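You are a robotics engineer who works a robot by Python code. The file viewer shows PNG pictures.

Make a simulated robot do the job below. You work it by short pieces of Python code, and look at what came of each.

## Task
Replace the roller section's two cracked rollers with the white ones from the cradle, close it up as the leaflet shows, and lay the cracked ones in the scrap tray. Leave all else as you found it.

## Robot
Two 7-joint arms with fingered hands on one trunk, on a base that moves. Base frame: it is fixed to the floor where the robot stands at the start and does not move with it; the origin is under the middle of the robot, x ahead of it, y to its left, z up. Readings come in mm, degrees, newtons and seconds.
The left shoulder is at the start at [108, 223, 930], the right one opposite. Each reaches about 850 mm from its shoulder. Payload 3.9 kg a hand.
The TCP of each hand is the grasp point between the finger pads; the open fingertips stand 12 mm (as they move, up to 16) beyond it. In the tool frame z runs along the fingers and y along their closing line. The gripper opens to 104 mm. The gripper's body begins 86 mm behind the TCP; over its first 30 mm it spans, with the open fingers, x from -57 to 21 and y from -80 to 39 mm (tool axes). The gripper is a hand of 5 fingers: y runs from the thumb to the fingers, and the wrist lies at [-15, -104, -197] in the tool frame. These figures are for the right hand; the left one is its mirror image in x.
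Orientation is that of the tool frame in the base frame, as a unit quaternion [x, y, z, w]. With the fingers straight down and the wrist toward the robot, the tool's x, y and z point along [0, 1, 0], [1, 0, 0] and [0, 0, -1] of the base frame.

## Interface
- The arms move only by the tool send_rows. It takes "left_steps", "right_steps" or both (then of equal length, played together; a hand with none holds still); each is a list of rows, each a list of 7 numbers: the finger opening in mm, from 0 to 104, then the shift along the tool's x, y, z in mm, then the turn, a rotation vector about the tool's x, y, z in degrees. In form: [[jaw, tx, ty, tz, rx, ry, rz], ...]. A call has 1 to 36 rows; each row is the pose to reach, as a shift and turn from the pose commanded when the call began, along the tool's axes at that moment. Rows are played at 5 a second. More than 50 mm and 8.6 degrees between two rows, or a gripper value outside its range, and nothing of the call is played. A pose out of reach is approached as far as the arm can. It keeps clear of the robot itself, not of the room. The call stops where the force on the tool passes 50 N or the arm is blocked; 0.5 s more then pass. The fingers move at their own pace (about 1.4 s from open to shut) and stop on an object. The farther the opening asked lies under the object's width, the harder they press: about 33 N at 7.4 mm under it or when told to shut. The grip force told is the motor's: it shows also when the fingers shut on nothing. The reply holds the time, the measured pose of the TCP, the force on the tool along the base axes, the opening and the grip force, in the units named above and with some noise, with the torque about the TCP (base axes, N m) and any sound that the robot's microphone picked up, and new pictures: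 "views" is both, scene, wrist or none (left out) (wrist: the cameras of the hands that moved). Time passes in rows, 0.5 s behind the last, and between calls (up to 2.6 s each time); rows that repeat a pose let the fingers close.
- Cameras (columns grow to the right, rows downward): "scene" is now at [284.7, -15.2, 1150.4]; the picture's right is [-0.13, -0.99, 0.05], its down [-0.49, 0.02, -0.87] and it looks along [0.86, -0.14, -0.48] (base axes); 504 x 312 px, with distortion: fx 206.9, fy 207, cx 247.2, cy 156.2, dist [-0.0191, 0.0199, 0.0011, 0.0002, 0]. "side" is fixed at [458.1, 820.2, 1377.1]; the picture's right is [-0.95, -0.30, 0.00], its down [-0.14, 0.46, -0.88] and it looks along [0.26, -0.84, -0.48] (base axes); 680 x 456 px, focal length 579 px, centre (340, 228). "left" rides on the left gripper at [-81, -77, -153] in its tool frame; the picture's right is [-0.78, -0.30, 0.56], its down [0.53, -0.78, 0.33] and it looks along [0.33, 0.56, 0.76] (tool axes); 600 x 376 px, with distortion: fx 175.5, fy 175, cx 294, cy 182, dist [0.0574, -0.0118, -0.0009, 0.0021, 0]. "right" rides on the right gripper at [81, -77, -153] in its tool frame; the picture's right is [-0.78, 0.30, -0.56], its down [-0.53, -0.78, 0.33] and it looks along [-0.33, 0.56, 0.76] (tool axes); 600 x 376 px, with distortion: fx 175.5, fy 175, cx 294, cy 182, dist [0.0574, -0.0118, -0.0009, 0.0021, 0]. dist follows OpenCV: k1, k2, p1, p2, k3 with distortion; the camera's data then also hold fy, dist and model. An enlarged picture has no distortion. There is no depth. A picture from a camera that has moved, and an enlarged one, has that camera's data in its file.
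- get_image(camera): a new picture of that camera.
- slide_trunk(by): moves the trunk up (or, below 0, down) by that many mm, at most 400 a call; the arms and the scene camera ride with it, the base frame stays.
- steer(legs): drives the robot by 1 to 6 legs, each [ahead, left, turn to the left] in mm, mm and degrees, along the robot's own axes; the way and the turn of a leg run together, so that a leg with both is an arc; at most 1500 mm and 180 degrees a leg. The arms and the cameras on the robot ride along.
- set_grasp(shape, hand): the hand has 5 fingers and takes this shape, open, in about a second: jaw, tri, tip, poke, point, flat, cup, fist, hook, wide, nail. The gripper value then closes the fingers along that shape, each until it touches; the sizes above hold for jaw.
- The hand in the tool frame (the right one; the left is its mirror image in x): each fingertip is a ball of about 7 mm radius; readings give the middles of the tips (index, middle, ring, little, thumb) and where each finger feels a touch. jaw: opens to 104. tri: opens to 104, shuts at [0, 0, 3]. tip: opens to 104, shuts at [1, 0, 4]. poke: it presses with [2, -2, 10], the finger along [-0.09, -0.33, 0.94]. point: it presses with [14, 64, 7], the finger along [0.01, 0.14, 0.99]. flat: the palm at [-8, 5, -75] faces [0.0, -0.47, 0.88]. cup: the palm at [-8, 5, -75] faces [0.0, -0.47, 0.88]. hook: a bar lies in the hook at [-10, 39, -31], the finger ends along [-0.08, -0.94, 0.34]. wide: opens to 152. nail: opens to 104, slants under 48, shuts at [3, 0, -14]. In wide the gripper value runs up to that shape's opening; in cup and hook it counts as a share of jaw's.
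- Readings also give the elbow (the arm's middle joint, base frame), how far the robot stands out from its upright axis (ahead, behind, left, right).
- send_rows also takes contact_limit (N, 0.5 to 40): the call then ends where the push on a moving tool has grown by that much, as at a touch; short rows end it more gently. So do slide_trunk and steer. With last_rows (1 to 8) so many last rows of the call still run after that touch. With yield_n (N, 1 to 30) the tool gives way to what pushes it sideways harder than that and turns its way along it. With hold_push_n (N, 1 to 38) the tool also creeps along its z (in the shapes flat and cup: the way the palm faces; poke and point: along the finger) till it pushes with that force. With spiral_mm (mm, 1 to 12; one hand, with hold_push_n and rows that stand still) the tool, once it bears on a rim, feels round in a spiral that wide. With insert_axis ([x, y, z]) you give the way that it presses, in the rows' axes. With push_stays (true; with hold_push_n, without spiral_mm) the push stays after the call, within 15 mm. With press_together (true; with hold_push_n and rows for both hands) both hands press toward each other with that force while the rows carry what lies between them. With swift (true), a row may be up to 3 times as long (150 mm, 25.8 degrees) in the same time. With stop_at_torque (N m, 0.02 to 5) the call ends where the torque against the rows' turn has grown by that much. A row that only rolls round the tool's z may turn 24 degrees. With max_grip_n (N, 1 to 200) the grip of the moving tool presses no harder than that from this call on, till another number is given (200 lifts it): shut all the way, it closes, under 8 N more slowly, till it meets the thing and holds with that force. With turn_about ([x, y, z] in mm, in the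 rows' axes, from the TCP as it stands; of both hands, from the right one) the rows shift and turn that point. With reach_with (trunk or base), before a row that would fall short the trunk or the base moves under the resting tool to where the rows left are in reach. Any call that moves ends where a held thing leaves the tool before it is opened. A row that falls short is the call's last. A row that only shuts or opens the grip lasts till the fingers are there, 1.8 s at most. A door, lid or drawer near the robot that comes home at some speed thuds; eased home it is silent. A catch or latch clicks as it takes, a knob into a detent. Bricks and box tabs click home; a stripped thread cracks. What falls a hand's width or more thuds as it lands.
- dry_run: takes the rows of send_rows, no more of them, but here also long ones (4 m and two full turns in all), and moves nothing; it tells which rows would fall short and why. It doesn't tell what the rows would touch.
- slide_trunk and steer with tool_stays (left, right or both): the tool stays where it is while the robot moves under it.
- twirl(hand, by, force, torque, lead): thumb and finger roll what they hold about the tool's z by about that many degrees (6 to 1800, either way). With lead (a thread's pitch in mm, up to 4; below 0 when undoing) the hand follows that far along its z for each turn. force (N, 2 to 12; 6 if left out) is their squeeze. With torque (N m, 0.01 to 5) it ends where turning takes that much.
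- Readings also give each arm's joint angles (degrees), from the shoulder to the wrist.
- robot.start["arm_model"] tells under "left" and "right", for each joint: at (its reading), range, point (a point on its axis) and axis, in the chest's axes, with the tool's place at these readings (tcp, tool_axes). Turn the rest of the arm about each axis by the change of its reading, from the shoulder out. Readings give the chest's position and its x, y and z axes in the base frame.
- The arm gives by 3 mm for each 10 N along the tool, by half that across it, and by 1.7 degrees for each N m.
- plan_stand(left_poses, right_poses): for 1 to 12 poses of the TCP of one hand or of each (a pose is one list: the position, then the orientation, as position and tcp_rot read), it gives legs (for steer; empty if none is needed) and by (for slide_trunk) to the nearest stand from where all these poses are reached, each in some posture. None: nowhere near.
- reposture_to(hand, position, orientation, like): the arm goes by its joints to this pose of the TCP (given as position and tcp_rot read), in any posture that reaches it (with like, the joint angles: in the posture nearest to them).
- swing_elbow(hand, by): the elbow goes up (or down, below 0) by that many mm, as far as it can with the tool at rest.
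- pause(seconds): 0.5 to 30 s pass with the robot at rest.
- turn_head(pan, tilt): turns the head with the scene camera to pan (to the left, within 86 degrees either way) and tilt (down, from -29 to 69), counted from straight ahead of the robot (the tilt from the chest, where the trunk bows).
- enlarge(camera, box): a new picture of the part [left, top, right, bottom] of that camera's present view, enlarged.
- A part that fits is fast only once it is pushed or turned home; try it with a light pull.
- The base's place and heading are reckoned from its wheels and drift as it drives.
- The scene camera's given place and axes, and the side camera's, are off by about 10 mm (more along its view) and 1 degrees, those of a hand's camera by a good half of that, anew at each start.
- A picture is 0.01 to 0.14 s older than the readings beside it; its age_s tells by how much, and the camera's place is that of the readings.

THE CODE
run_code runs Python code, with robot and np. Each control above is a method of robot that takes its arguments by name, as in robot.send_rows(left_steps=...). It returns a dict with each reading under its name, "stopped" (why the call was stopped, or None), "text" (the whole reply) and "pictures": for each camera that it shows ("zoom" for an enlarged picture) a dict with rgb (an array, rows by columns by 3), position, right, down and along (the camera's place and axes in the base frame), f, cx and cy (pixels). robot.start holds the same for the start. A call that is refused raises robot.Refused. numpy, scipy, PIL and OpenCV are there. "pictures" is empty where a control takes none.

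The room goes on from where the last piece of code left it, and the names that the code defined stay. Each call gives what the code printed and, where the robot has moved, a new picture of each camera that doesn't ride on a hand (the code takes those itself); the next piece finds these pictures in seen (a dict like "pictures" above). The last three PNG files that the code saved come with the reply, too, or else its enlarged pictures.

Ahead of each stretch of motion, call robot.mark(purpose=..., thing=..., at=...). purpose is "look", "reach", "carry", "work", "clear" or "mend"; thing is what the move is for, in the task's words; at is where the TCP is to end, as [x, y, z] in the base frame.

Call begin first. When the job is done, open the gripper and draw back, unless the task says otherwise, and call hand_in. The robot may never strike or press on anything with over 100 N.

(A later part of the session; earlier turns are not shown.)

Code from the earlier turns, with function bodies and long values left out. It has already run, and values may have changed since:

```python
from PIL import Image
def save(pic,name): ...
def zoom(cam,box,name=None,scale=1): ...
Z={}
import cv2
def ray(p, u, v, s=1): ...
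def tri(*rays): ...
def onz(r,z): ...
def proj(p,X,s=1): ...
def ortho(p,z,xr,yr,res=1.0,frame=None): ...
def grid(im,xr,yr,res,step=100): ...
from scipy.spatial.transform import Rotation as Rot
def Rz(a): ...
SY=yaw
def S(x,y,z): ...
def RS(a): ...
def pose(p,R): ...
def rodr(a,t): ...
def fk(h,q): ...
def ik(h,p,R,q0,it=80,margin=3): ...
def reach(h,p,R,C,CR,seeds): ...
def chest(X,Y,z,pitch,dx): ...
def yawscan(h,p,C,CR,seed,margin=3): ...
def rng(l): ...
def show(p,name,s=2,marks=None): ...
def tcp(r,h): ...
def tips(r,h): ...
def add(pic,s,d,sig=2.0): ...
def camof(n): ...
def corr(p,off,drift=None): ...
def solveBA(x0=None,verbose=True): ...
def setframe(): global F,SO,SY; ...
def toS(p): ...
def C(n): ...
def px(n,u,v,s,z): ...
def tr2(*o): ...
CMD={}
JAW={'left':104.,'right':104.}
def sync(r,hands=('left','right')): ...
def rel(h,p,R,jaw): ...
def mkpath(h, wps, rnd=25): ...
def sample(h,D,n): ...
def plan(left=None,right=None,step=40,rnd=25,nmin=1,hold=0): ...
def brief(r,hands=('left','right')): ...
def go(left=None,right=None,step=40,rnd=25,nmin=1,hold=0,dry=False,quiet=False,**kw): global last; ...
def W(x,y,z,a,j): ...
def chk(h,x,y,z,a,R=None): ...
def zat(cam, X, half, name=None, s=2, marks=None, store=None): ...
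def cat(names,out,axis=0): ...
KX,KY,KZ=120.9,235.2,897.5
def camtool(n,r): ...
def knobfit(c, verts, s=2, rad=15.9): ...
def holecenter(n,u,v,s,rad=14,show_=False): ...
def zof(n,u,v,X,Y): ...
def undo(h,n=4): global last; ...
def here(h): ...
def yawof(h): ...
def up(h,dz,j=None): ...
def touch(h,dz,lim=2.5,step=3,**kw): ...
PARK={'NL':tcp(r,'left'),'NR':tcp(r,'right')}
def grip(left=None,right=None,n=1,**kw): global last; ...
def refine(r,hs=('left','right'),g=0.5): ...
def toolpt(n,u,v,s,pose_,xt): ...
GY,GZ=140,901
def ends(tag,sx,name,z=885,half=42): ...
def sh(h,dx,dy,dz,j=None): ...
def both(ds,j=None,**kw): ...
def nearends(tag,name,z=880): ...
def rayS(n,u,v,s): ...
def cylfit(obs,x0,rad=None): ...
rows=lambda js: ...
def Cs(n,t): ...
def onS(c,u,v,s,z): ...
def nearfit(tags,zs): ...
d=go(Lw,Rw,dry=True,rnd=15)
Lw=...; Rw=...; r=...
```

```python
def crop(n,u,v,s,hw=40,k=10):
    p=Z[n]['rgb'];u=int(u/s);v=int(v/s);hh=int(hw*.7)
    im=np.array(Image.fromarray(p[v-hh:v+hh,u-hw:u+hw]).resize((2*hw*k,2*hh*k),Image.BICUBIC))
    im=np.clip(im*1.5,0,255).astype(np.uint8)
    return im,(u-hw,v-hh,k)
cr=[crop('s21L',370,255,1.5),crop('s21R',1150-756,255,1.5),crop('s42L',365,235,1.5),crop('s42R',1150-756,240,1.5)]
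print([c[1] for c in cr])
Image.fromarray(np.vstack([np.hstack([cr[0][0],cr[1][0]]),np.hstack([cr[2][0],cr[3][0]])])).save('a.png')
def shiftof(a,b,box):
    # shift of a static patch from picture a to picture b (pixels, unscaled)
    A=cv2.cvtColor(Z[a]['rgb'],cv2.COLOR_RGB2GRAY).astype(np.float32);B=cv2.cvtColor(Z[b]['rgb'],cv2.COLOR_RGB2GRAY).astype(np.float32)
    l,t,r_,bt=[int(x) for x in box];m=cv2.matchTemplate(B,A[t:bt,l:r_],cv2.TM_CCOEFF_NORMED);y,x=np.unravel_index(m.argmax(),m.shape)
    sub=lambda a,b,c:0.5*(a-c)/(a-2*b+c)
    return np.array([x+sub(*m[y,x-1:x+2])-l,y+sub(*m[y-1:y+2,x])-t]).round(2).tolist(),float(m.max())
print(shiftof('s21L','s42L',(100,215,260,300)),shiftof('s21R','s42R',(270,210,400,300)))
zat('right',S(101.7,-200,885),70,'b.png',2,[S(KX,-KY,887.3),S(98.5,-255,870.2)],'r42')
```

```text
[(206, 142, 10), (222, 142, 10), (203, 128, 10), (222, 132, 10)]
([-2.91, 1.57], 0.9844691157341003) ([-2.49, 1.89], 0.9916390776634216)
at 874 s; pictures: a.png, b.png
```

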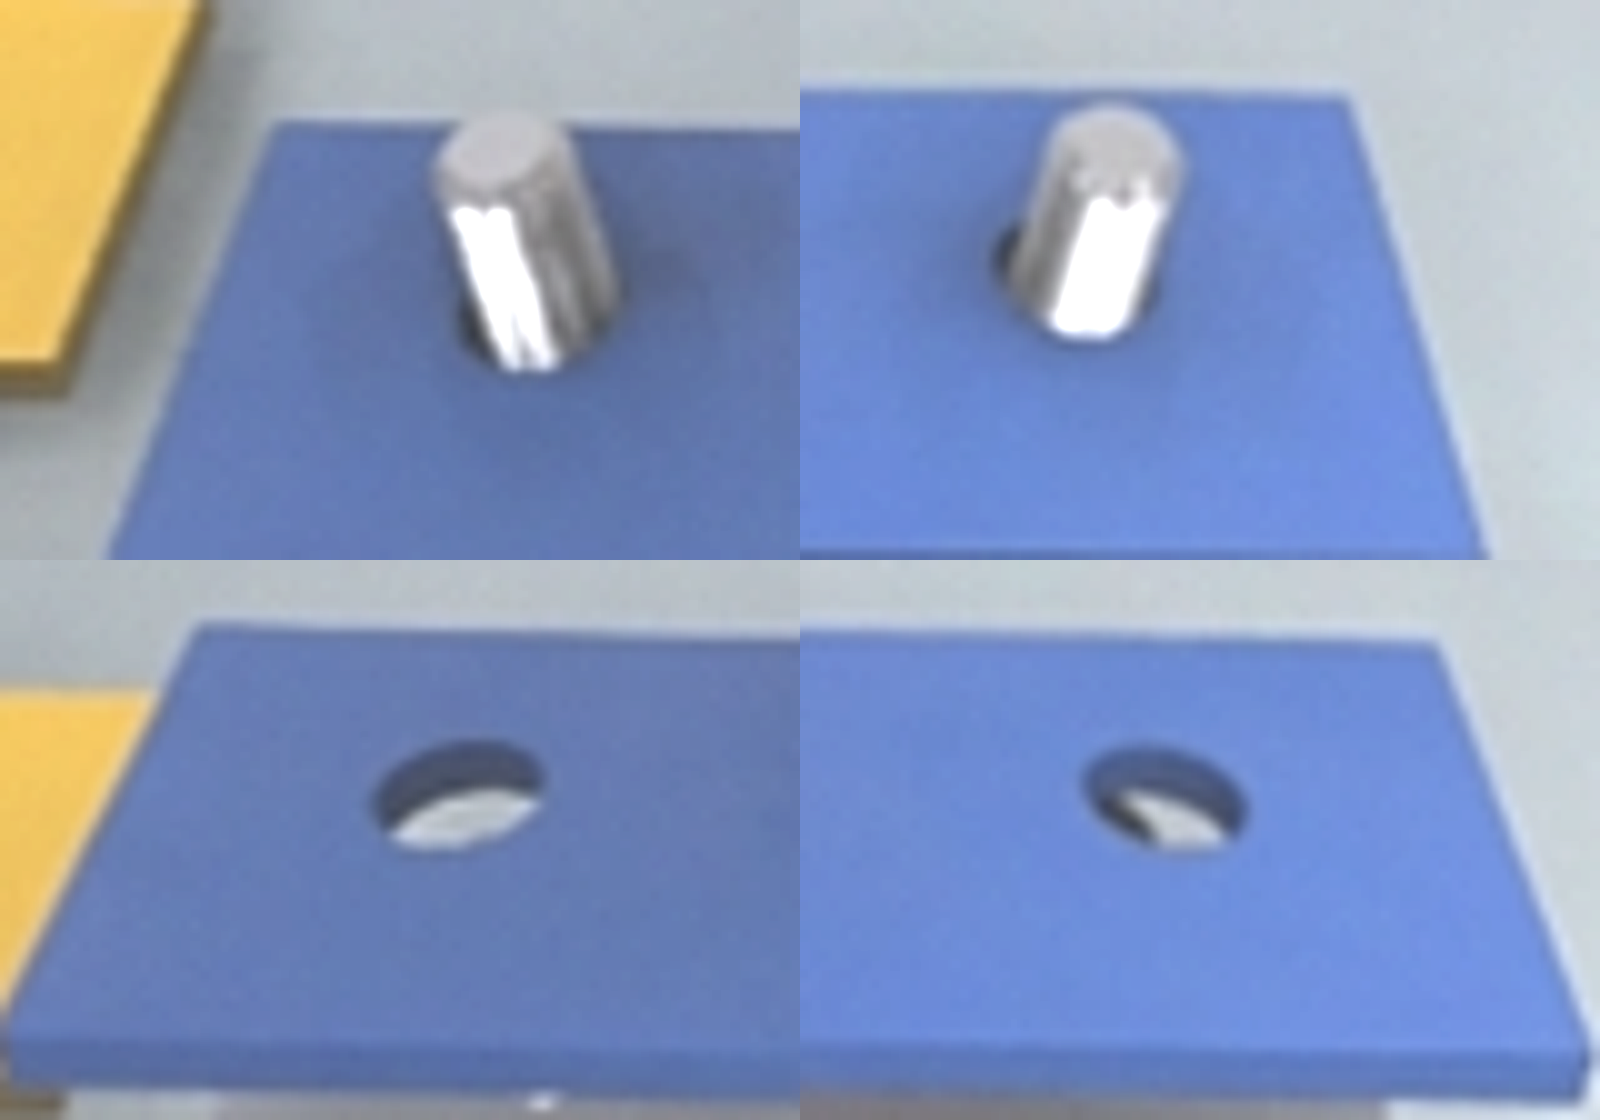

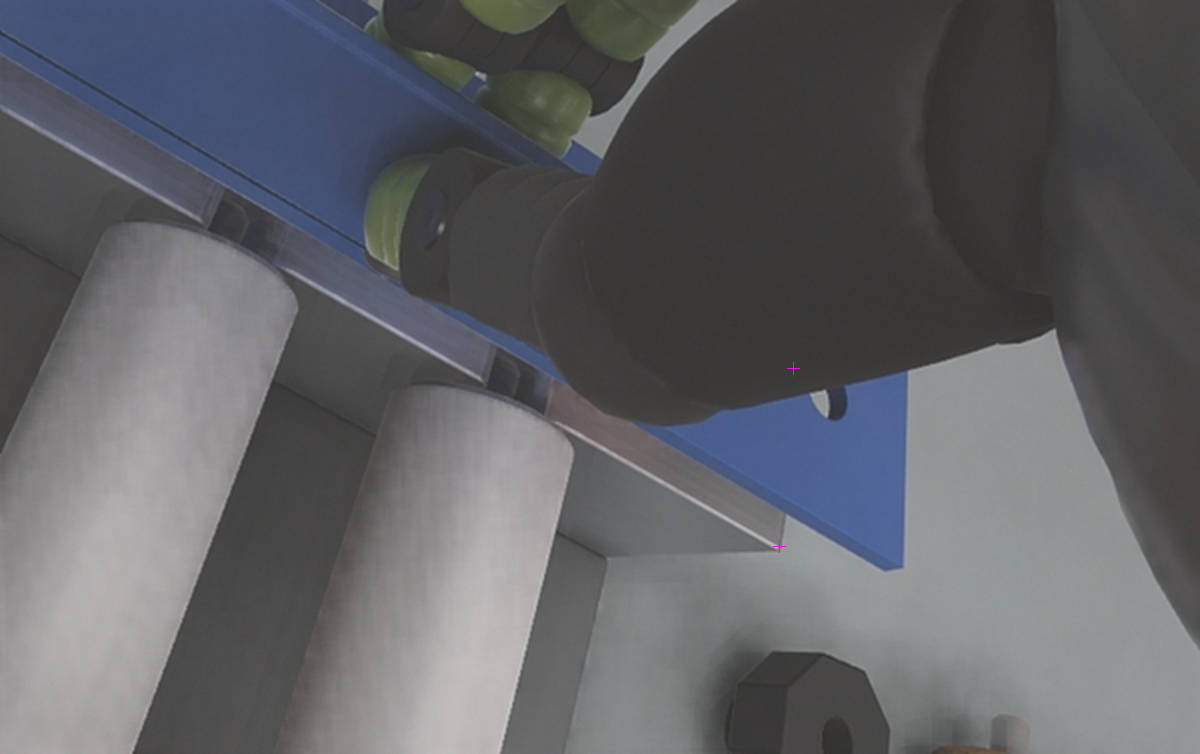

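```python
def tied(n,uv,s,X):
    # camera of picture n, shifted sideways so that pixel uv looks at the section point X
    c=Cs(n,np.zeros(3));o,d=ray(c,*uv,s);e=S(*X)-o;c['position']=c['position']+(e-d*(e@d));return c
cL=tied('s42L',(252.3,158.1),1,(KX,KY,887.3));cR=tied('s42R',(250.6,157.4),1,(KX,-KY,887.3));cD=tied('d42',(512,358),1.5,(KX,KY,887.3));cH=tied('r42',(779,549),2,(98.5,-255,870.2))
X,e=tri(ray(cL,248.55,151.05),ray(cD,526,309,1.5));HL=toS(X);print('left hole',HL,e)
for z in np.arange(890,899,1.5): print('right hole at',onS(cR,258.15,155.15,1,z))
X,e=tri(ray(cR,300.35,180.55),ray(cH,904,567,2));print('right corner',toS(X),e)
X,e=tri(ray(cL,203+0.3,128+47.5),ray(cD,552,378,1.5));print('left corner',toS(X),e)
X,e=tri(ray(cL,203+19.5,128+6.2),ray(cD,390,349,1.5));print('left outer corner',toS(X),e)
```

```text
left hole [117.1 234.  897.9] [0.20023070741857274, 0.20023070741857943]
right hole at [ 120.3 -239.1  890. ]
right hole at [ 119.  -238.5  891.5]
right hole at [ 117.6 -237.9  893. ]
right hole at [ 116.2 -237.3  894.5]
right hole at [ 114.9 -236.7  896. ]
right hole at [ 113.5 -236.1  897.5]
right corner [  95.6 -257.2  896.4] [0.3064884024843752, 0.3064884024843162]
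left corner [ 95.4 253.1 900.4] [0.17122969992487355, 0.17122969992452727]
left outer corner [131.7 253.8 896.1] [0.096553838234035, 0.09655383823407632]
at 874 s; pictures: none, as the robot has not moved
```

```python
def shr(h,d,rv): return (CMD[h][0]+Rz(SY)@np.array(d,float),Rot.from_rotvec(Rz(SY)@np.radians(rv)).as_matrix()@CMD[h][1],JAW[h])
robot.mark(purpose='carry',thing='far blue guide',at=S(102.9,GY+2,920).round().tolist())
r=go([shr('left',(1.1,1.7,-4.5),(0,-6,0))],[shr('right',(1.3,1.7,-2),(0,-6,0))],step=12,nmin=4,hold=1,contact_limit=6);r43=r
ends('43',1,'c.png');zat('side',S(KX,KY,890),57,'b.png',1.5,[S(KX,KY,887.3)],'d43')
cr=[crop('s43L',365,235,1.5),crop('s43R',1150-756,240,1.5)]
print([c[1] for c in cr]);Image.fromarray(np.hstack([c[0] for c in cr])).save('a.png')
print(shiftof('s21L','s43L',(100,215,260,300)),shiftof('s21R','s43R',(270,210,400,300)))
```

```text
left S [101.8 143.4 921.4] rpy [-0.1 -5.9 -0.3] cmd-meas [ 1.  -1.1 -1.9] F [ 0.   1.9 -1.7] T [-0.03, -0.02, 0.02] w 0.0 g 17.6
right S [ 102.7 -136.9  921.2] rpy [ 0.1 -5.9  0. ] cmd-meas [ 0.3 -1.   0.8] F [ 0.5 -0.7 -2. ] T [-0.02, -0.01, -0.04] w 0.0 g 18.1
    left_touch: [[-9.1, 0.9, 4.0], [8.8, 1.4, 3.1], -, -, [-0.4, -2.8, 2.9]]
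    right_touch: [[10.2, 1.5, 3.5], [-8.8, 0.6, 3.5], -, -, [0.2, -3.4, 3.3]]
    left joints allow a turn about the tool's z of: [140.0, -140.0]
    right joints allow a turn about the tool's z of: [130.0, -40.0]
[(203, 128, 10), (222, 132, 10)]
([-2.86, 1.51], 0.984266459941864) ([-2.53, 1.84], 0.9914977550506592)
at 876 s; pictures: scene, side, c.png, b.png, a.png
```

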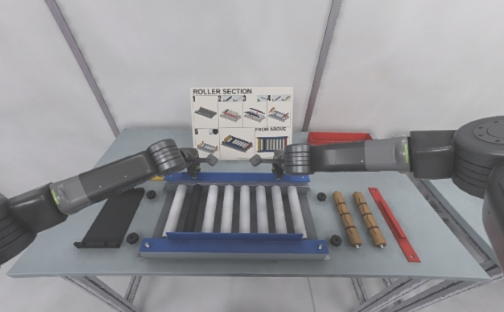

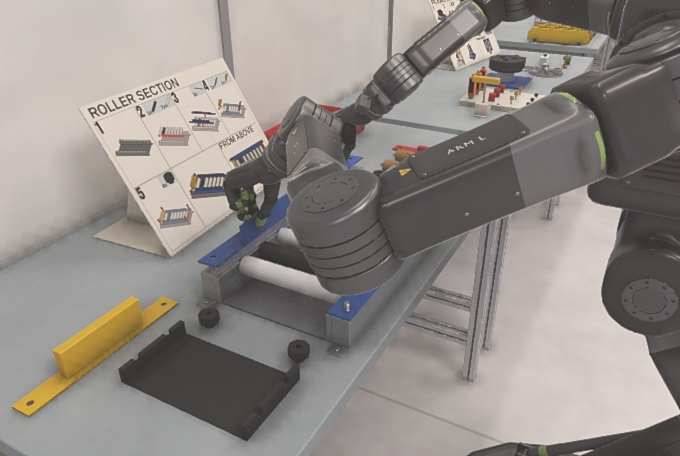

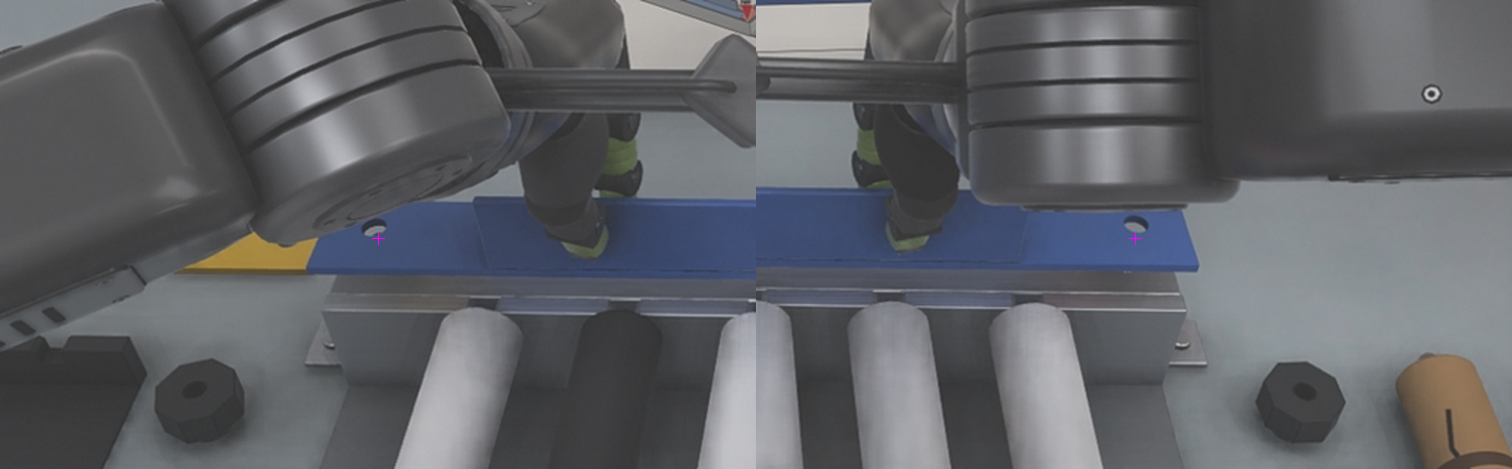

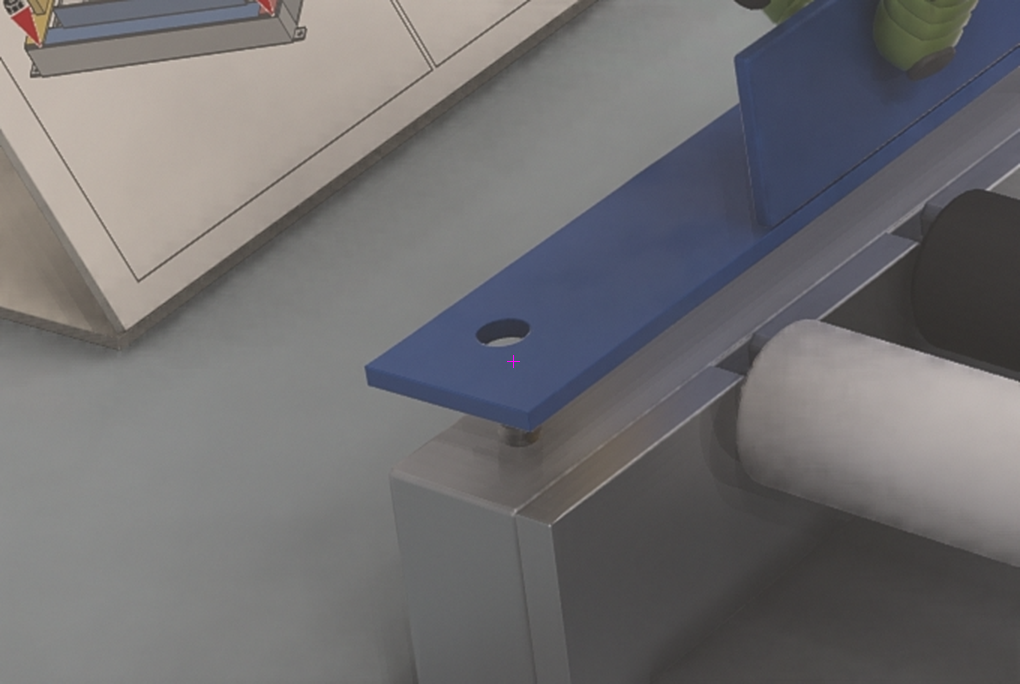

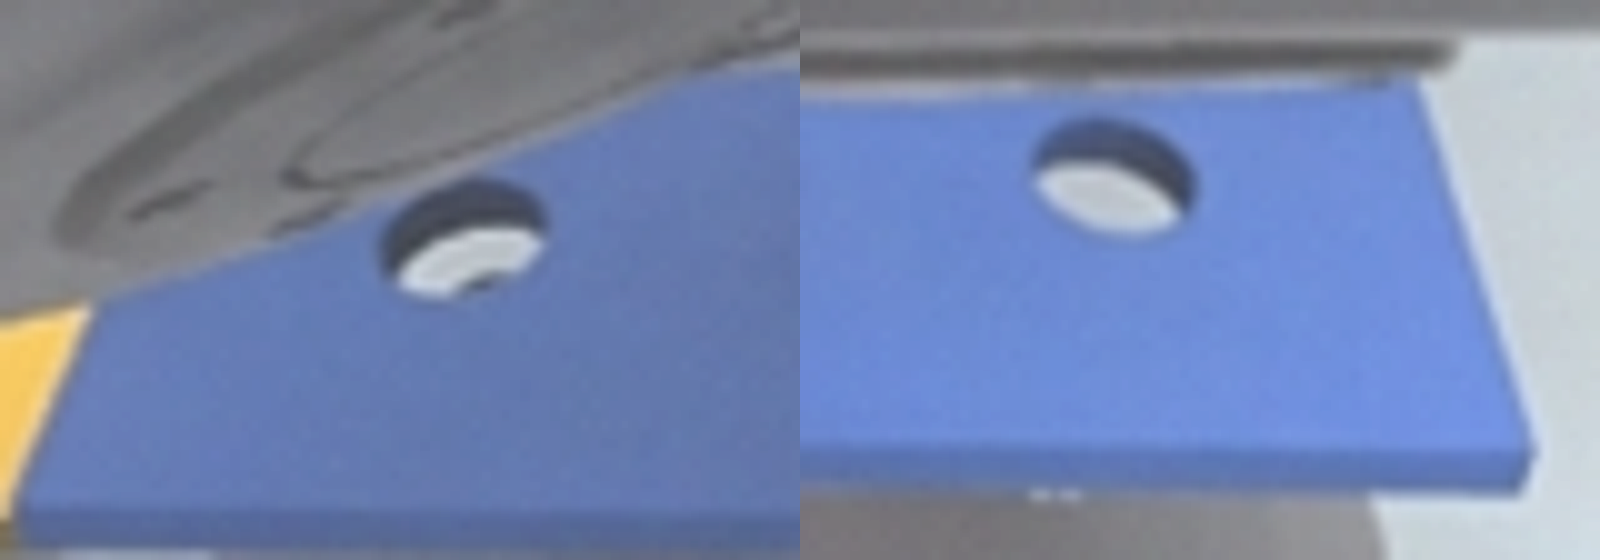

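```python
cL=tied('s43L',(252.4,158.05),1,(KX,KY,887.3));cR=tied('s43R',(250.55,157.4),1,(KX,-KY,887.3));cD=tied('d43',(512,358),1.5,(KX,KY,887.3))
X,e=tri(ray(cL,203+46.0,128+23.35),ray(cD,503,332,1.5));print('left hole',toS(X),e)
for z in np.arange(891,897,1.5): print('right hole at',onS(cR,222+30.95,132+17.35,1,z))
zat('right',S(101.7,-200,885),70,'b.png',2,[S(KX,-KY,887.3),S(98.5,-255,870.2)],'r43')
```

```text
left hole [121.3 236.1 893. ] [0.19265449076846403, 0.19265449076857843]
right hole at [ 124.  -236.5  891. ]
right hole at [ 122.6 -235.9  892.5]
right hole at [ 121.3 -235.3  894. ]
right hole at [ 119.9 -234.8  895.5]
at 876 s; pictures: b.png
```

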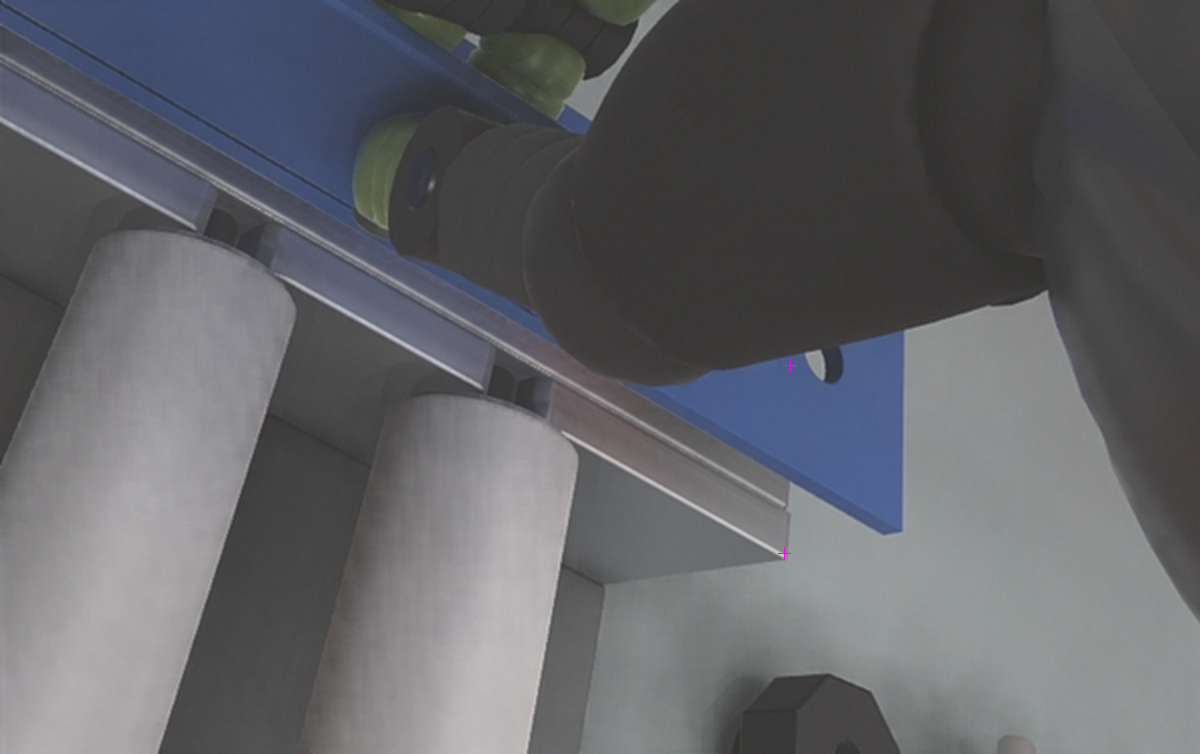

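```python
cH=tied('r43',(785,557),2,(98.5,-255,870.2));X,e=tri(ray(cR,222+73.0,132+44.6),ray(cH,903,530,2));print('right corner',toS(X),e)
robot.mark(purpose='carry',thing='far blue guide',at=S(102.5,GY+1,GZ).round().tolist())
r=go([sh('left',-.4,-.4,-1),sh('left',-.4,-.4,-23)],[sh('right',-.5,-.4,-1.5),sh('right',-.5,-.4,-23.5)],step=2.2,rnd=1,contact_limit=5);r44=r
ends('44',1,'c.png');zat('side',S(KX,KY,880),57,'b.png',1.5,None,'d44')
zat('right',S(101.7,-200,875),70,'a.png',2,None,'r44')
```

```text
right corner [ 100.3 -255.6  894.7] [0.44024752810526785, 0.44024752810512413]
STOPPED: stopped in row 13 (left hand): the force on the tool changed by as much as was asked; the commanded pose now lies on the row's line, as far along as the tool got
left S [102.8 144.  900.7] rpy [ 0.1 -5.9 -0.4] cmd-meas [0. 0. 0.] F [-1.3  2.9 -0.2] T [0.01, -0.01, 0.04] w 0.0 g 18.1
right S [ 102.3 -139.9  900.8] rpy [ 0.  -5.9 -0.1] cmd-meas [0. 0. 0.] F [-0.1 -3.4 -0.8] T [-0.05, 0.01, -0.07] w 0.0 g 18.0
    left_touch: [[-10.6, 0.5, 5.1], [8.1, 1.2, 2.7], -, -, [-0.4, -3.0, 2.9]]
    right_touch: [[10.4, 0.3, 4.3], [-9.9, 0.0, 3.1], -, -, [2.4, -4.2, 2.9]]
    left joints allow a turn about the tool's z of: [130.0, -130.0]
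    right joints allow a turn about the tool's z of: [130.0, -40.0]
    stopped in row 13 (left hand): the force on the tool changed by as much as was asked; the commanded pose now lies on the row's line, as far along as the tool got
at 879 s; pictures: scene, side, c.png, b.png, a.png
```

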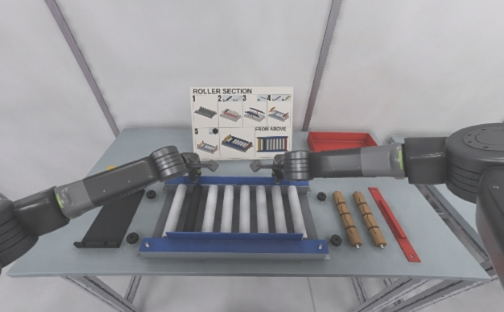

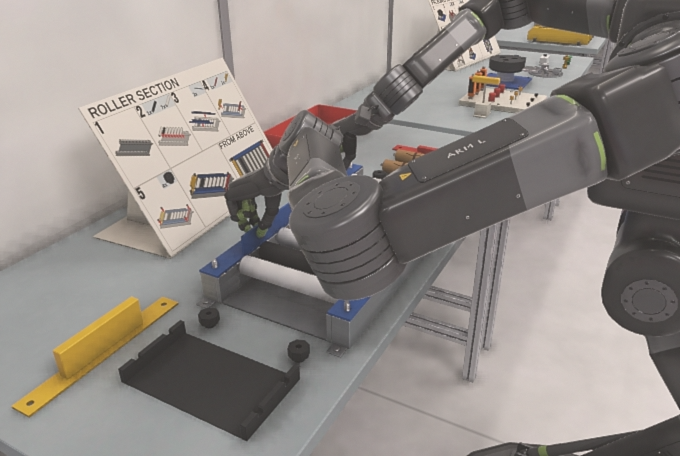

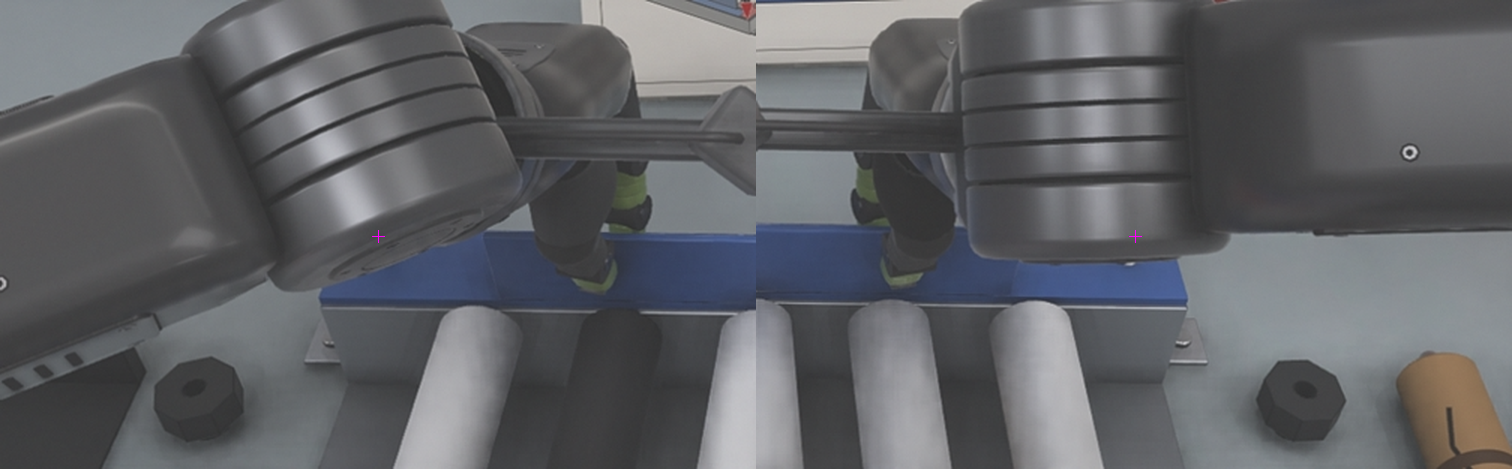

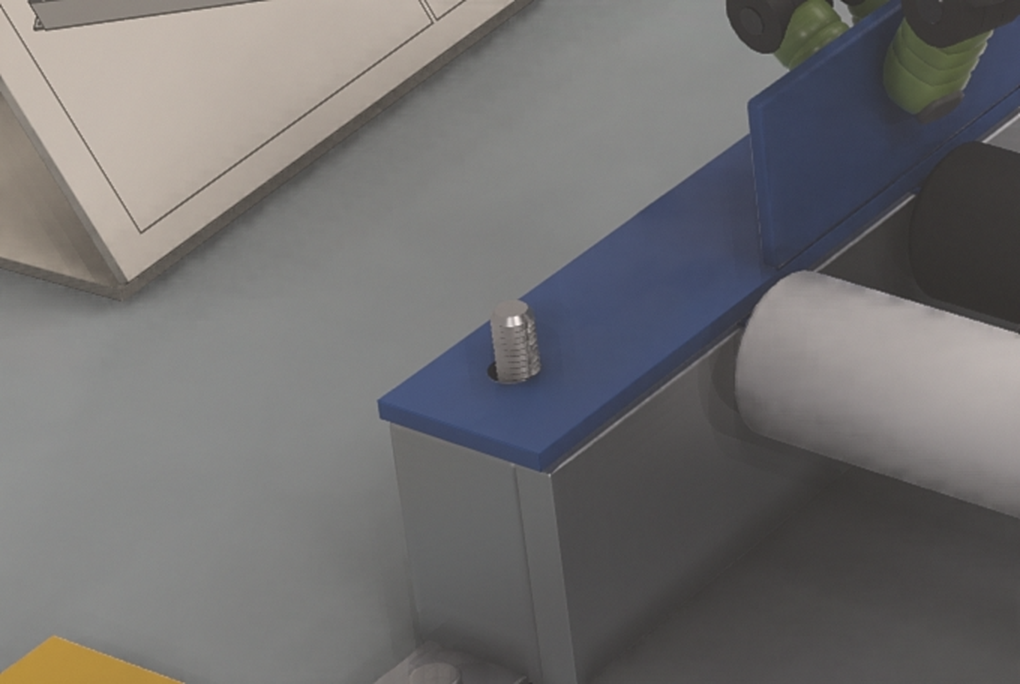

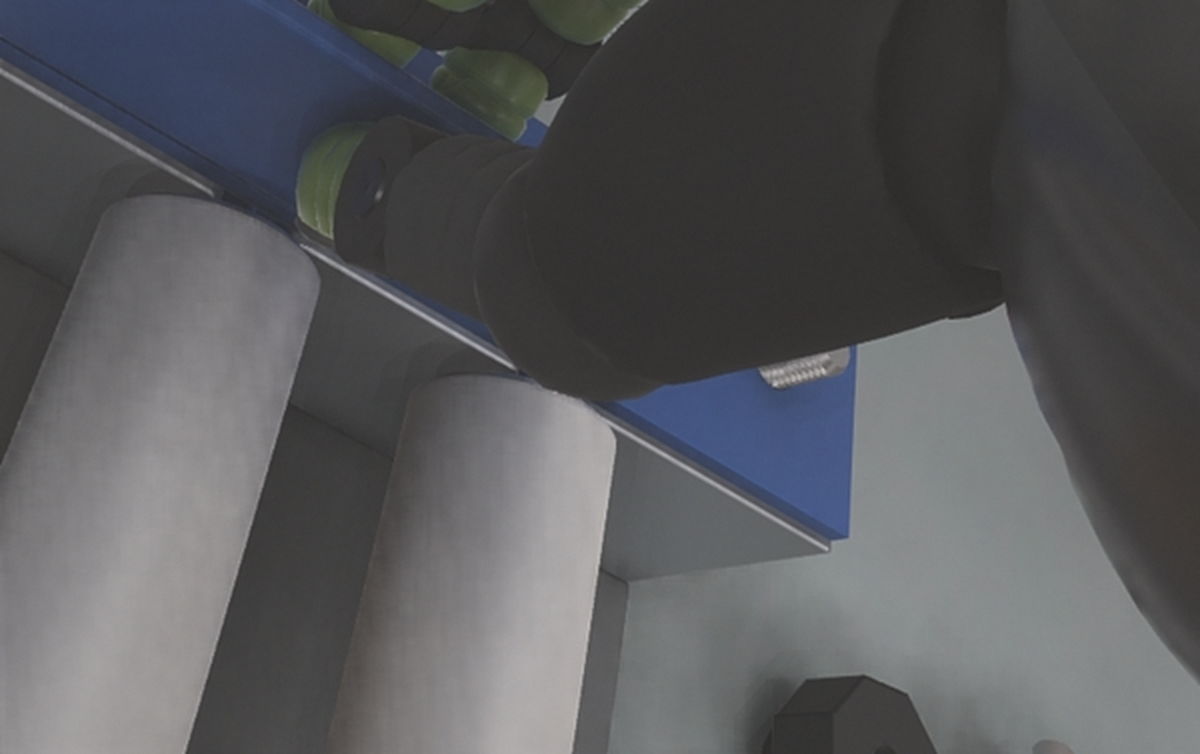

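```python
robot.mark(purpose='clear',thing='far blue guide',at=S(102,GY,940).round().tolist())
r=grip(22,22);refine(r,g=.5)
robot.mark(purpose='reach',thing='yellow and red end plates',at=S(176,425,857).round().tolist())
Lw=[up('left',40),W(150,330,935,0,30),W(176.2,425,915,0,32),W(176.2,425,885,0,32)]
Rw=[up('right',40),W(50,-350,930,-50,30),W(-0.5,-520,900,-90,30),W(-0.5,-520,862,-90,30)]
d=go(Lw,Rw,dry=True,rnd=15)
if 'every row' in d['text']:
    r=go(Lw,Rw,rnd=15,hold=1);refine(r,g=.35);r45=r
    ends('45',1,'b.png')
    zat('left',S(176,400,870),90,'t1.png',1.5,[S(176.2+x,425+y,869.5) for y in(-69,-30) for x in(-7.5,7.5)],'l45')
    zat('right',S(30,-520,840),90,'t2.png',1.5,[S(-.5+x,-520+y,836) for x in(69,30) for y in(-7,7)],'r45')
    cat(['t1.png','t2.png'],'a.png')
```

```text
left S [102.7 143.9 900.4] rpy [ 0.1 -5.9 -0.4] cmd-meas [0.1 0.  0.3] F [-0.   0.6 -0.6] T [0.03, 0.01, 0.01] w 21.8 g 0.0
right S [ 102.9 -137.8  900.6] rpy [ 0.1 -5.9 -0. ] cmd-meas [-0.6 -2.2  0.2] F [ 1.   0.1 -0.1] T [0.02, 0.0, 0.01] w 20.9 g 0.0
    left_mean force: [0.14, 0.47, -0.12]
    right_mean force: [0.08, -0.64, -0.27]
    left joints allow a turn about the tool's z of: [130.0, -130.0]
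    right joints allow a turn about the tool's z of: [130.0, -40.0]
17 rows: every row is in reach
left fingertips at the last pose, as now bent (base frame): [[988.0, 297.0, 881.0], [991.0, 315.0, 881.0], [970.0, 335.0, 941.0], [971.0, 347.0, 946.0], [953.0, 313.0, 882.0]]
right fingertips at the last pose, as now bent (base frame): [[624.0, -602.0, 858.0], [607.0, -599.0, 858.0], [595.0, -571.0, 918.0], [585.0, -567.0, 923.0], [622.0, -564.0, 859.0]]
left S [174.1 423.7 883.6] rpy [ 0.  -0.2  0.2] cmd-meas [2.1 1.3 1.4] F [ 0.1  0.2 -0.1] T [0.03, 0.01, 0.03] w 32.0 g 0.1
right S [  -0.6 -519.8  861.7] rpy [ -0.1  -0.4 -89.7] cmd-meas [ 0.1 -0.2  0.3] F [-0.6 -0.9 -0.4] T [0.03, 0.02, 0.04] w 27.9 g 0.0
    left joints allow a turn about the tool's z of: [30.0, -80.0]
    right joints allow a turn about the tool's z of: [80.0, -80.0]
at 885 s; pictures: scene, side, b.png, a.png
```

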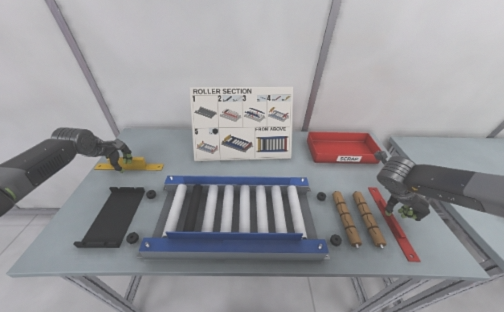

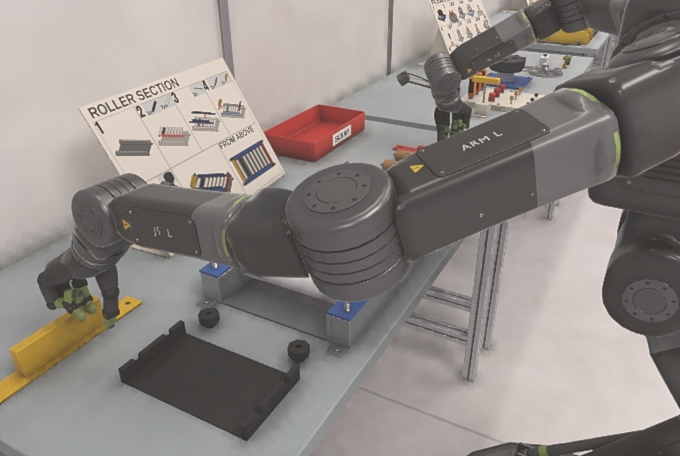

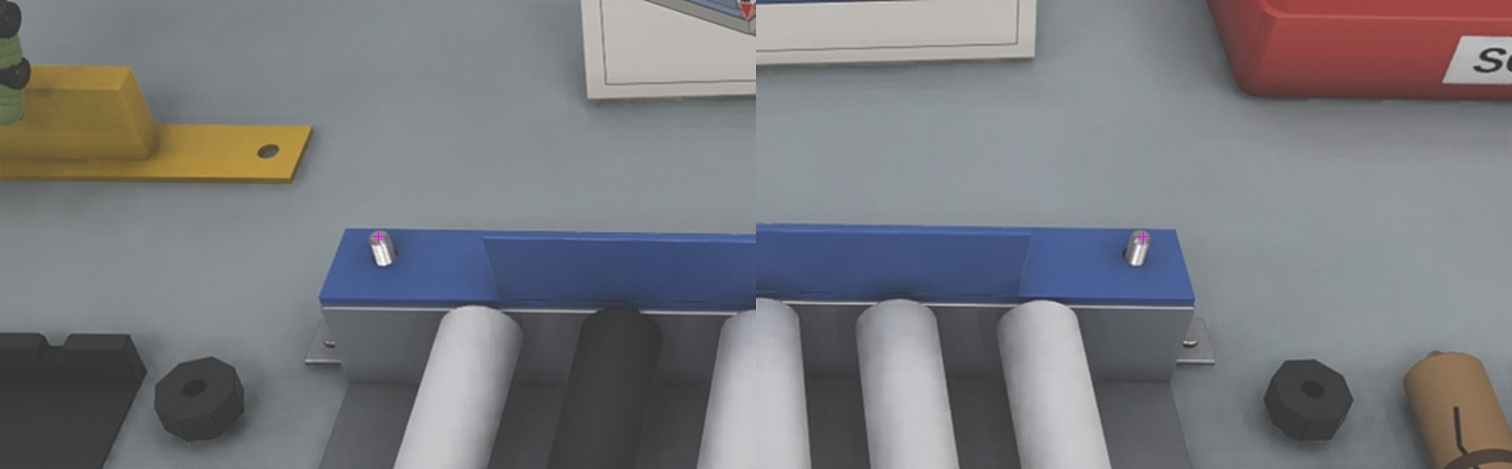

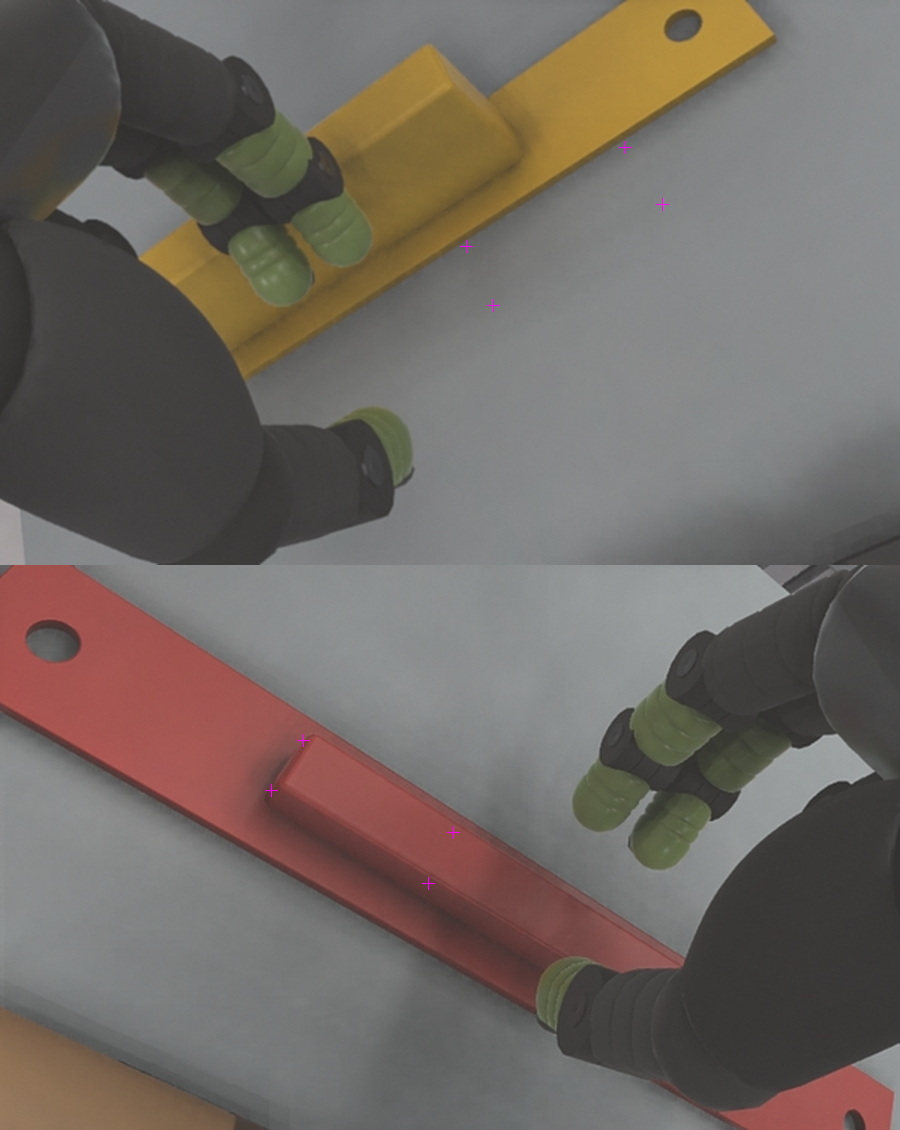

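```python
print(r45['text'])
print(r44['left_joint angles'],r44['chest position'])
zat('side',S(200,400,850),115,'a.png',1.6,list(tips(r45,'left')),'d45')
zat('scene',S(230,420,850),50,'b.png',2.4,None,'s45y')
```

```text
t: 884.8
left_position: [971.9, 309.1, 883.6]
left_tcp_rot: [0.772, 0.636, 0.001, 0.001]
left_wrist_force: [0.1, 0.2, -0.1]
left_wrist_torque: [0.03, 0.0, 0.03]
left_grip_width: 32.0
left_grasp_force: 0.1
left_shape: tri
left_fingertips: [[-8.8, 22.3, 3.5], [9.4, 22.9, 5.3], [25.7, -5.9, -56.7], [36.9, -9.1, -61.7], [1.9, -23.1, 2.7]]
left_joint angles: [65.0, 46.2, -67.1, 51.3, 71.5, -45.0, 4.2]
left_elbow: [575.0, 398.1, 1130.3]
right_position: [617.5, -582.6, 861.7]
right_tcp_rot: [0.995, -0.095, -0.001, 0.003]
right_wrist_force: [-0.8, -0.8, -0.4]
right_wrist_torque: [0.03, 0.01, 0.04]
right_grip_width: 27.9
right_grasp_force: 0.0
right_shape: tri
right_fingertips: [[9.5, 22.7, 3.4], [-9.3, 22.0, 3.7], [-25.3, -7.5, -55.0], [-36.3, -9.5, -60.5], [0.8, -23.5, 2.8]]
right_joint angles: [89.8, 57.4, -120.3, 82.7, -120.5, 78.7, -53.0]
right_elbow: [362.0, -512.3, 1214.1]
left joints allow a turn about the tool's z of: [30.0, -80.0]
right joints allow a turn about the tool's z of: [80.0, -80.0]
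trunk travel left (down, up): [-340.0, 51.0]
robot x, y, heading: [259.2, 3.7, -11.0]
stands out: [699.0, 341.0, 519.0, 565.0]
chest position: [234.6, 10.3, 1226.3]
chest axes: [[0.9805, -0.1962, -0.0122], [0.1962, 0.9806, 0.0001], [0.012, -0.0025, 0.9999]]
head pan, tilt: [-0.1, 41.9]
[61.7, 37.6, -74.4, 95.5, 29.8, -66.4, 63.1] [236.8, 11.4, 1224.8]
at 885 s; pictures: a.png, b.png
```

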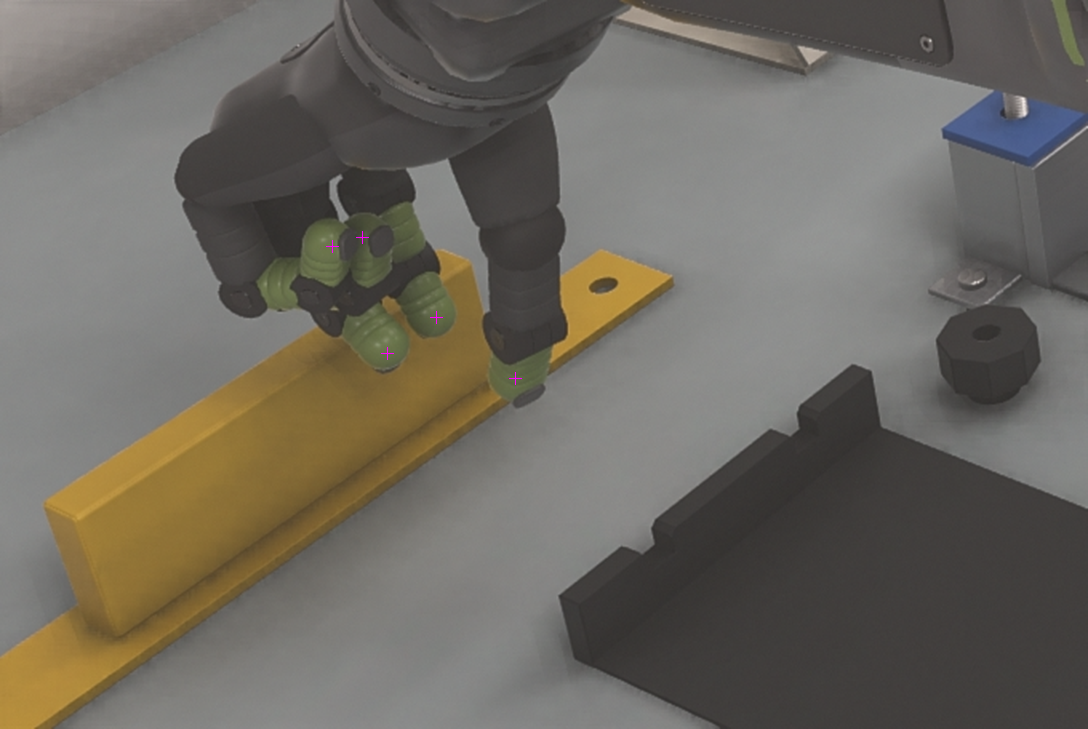

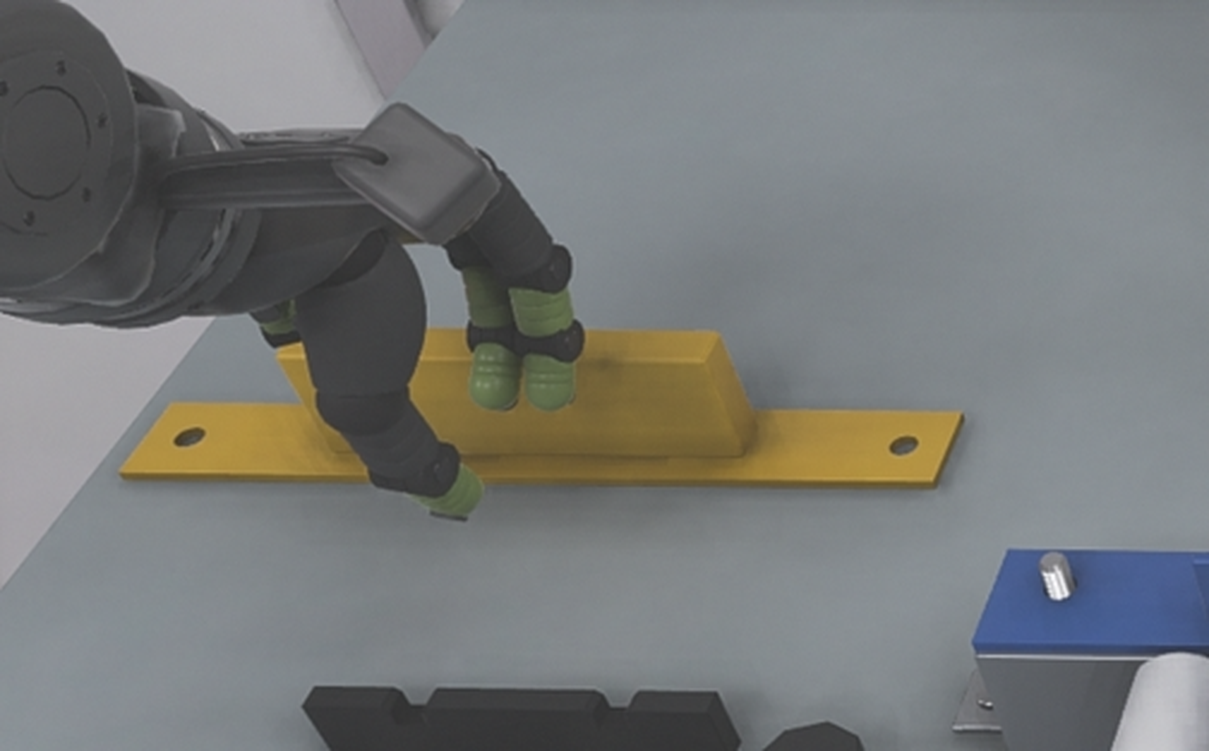

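```python
h1=tr2(('d45',603,285,1.6),('s45y',903,445,2.4));print(h1)
print(px('s45y',903,445,2.4,824),px('s45y',189,436,2.4,824),px('l45',683,25,1.5,824),px('d45',603,285,1.6,824))
print('block',px('d45',45,504,1.6,869.5),px('d45',77,520,1.6,869.5),px('d45',445,250,1.6,869.5),px('d45',474,262,1.6,869.5),px('l45',429,44,1.5,869.5),px('l45',452,82,1.5,869.5))
print('red holes',px('r45',53,641-565,1.5,824),px('r45',853,1122-565,1.5,824))
for pitch in(0,-8,-15):
    Rr_=Rot.from_rotvec(Rz(SY)@np.radians([0,pitch,0])).as_matrix()@RS(0)
    go([(S(215,445,900),Rr_,32),(S(231,452,895),Rr_,32),(S(231,452,857),Rr_,32)],dry=True)
```

```text
(array([229.7, 329.9, 825.3]), array([0.5, 0.5]))
[230.3 330.4 824. ] [229.3 572.8 824. ] [230.4 329.4 824. ] [232.  328.4 824. ]
block [236.7 519.3 869.5] [222.6 519.4 869.5] [236.2 380.  869.5] [222.7 380.3 869.5] [237.  381.7 869.5] [223.1 381.  869.5]
red holes [ 119.5 -522.4  824. ] [-122.2 -521.3  824. ]
5 rows: left hand would fall short: row 3, 4, 5 (row 3: the arm is stretched; short by 14.0 mm and 0.0 degrees; the last pose is in reach with the trunk moved by -200.0 mm; with reach_with the robot looks for a place from which the rows are in reach)
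left fingertips at the last pose, as now bent (base frame): [[1053.0, 312.0, 853.0], [1056.0, 330.0, 853.0], [1030.0, 352.0, 913.0], [1031.0, 364.0, 919.0], [1009.0, 331.0, 854.0]]
5 rows: left hand would fall short: row 5 (row 5: the arm is stretched; short by 9.0 mm and 0.0 degrees; the last pose is in reach with the trunk moved by -150.0 mm; with reach_with the robot looks for a place from which the rows are in reach)
left fingertips at the last pose, as now bent (base frame): [[1053.0, 312.0, 856.0], [1056.0, 330.0, 856.0], [1022.0, 353.0, 911.0], [1023.0, 365.0, 917.0], [1010.0, 331.0, 851.0]]
5 rows: every row is in reach
left fingertips at the last pose, as now bent (base frame): [[1053.0, 312.0, 859.0], [1056.0, 330.0, 859.0], [1016.0, 354.0, 909.0], [1015.0, 367.0, 915.0], [1011.0, 331.0, 848.0]]
at 885 s; pictures: scene, side
```

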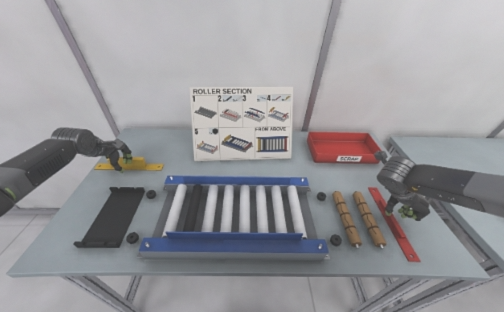

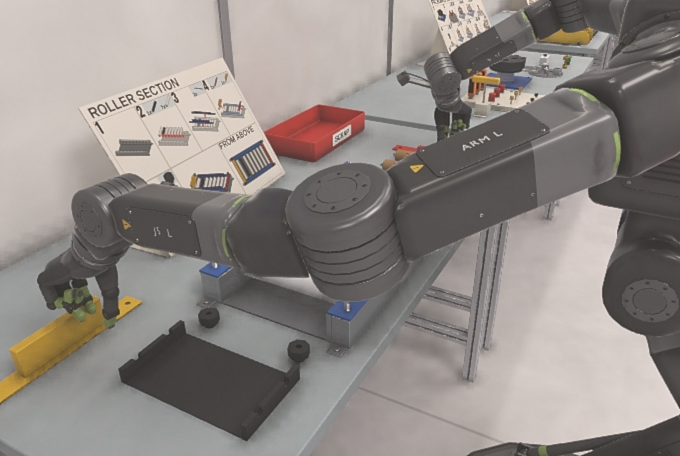

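```python
Ry=Rot.from_rotvec(Rz(SY)@np.radians([0,-15,0])).as_matrix()@RS(0.2)
robot.mark(purpose='reach',thing='yellow and red end plates',at=S(229,450.3,857).round().tolist())
Lw=[(S(190,435,902),RS(0),34),(S(229,450.3,898),Ry,34),(S(229,450.3,880),Ry,34)]
r=go(Lw,rnd=8,step=20,hold=1);refine(r,['left'],g=.35)
zat('left',S(230,420,870),90,'a.png',2,[S(229.8+x,450.3+y,869.5) for y in(-69,-30) for x in(-7,7)],'l46')
```

```text
left S [227.6 450.  879.8] rpy [ -0.1 -14.8   0.3] cmd-meas [1.4 0.3 0.2] F [0. 0. 0.] T [0.04, -0.03, -0.03] w 34.5 g 0.1
    left joints allow a turn about the tool's z of: [0.0, 0.0]
at 887 s; pictures: scene, side, a.png
```

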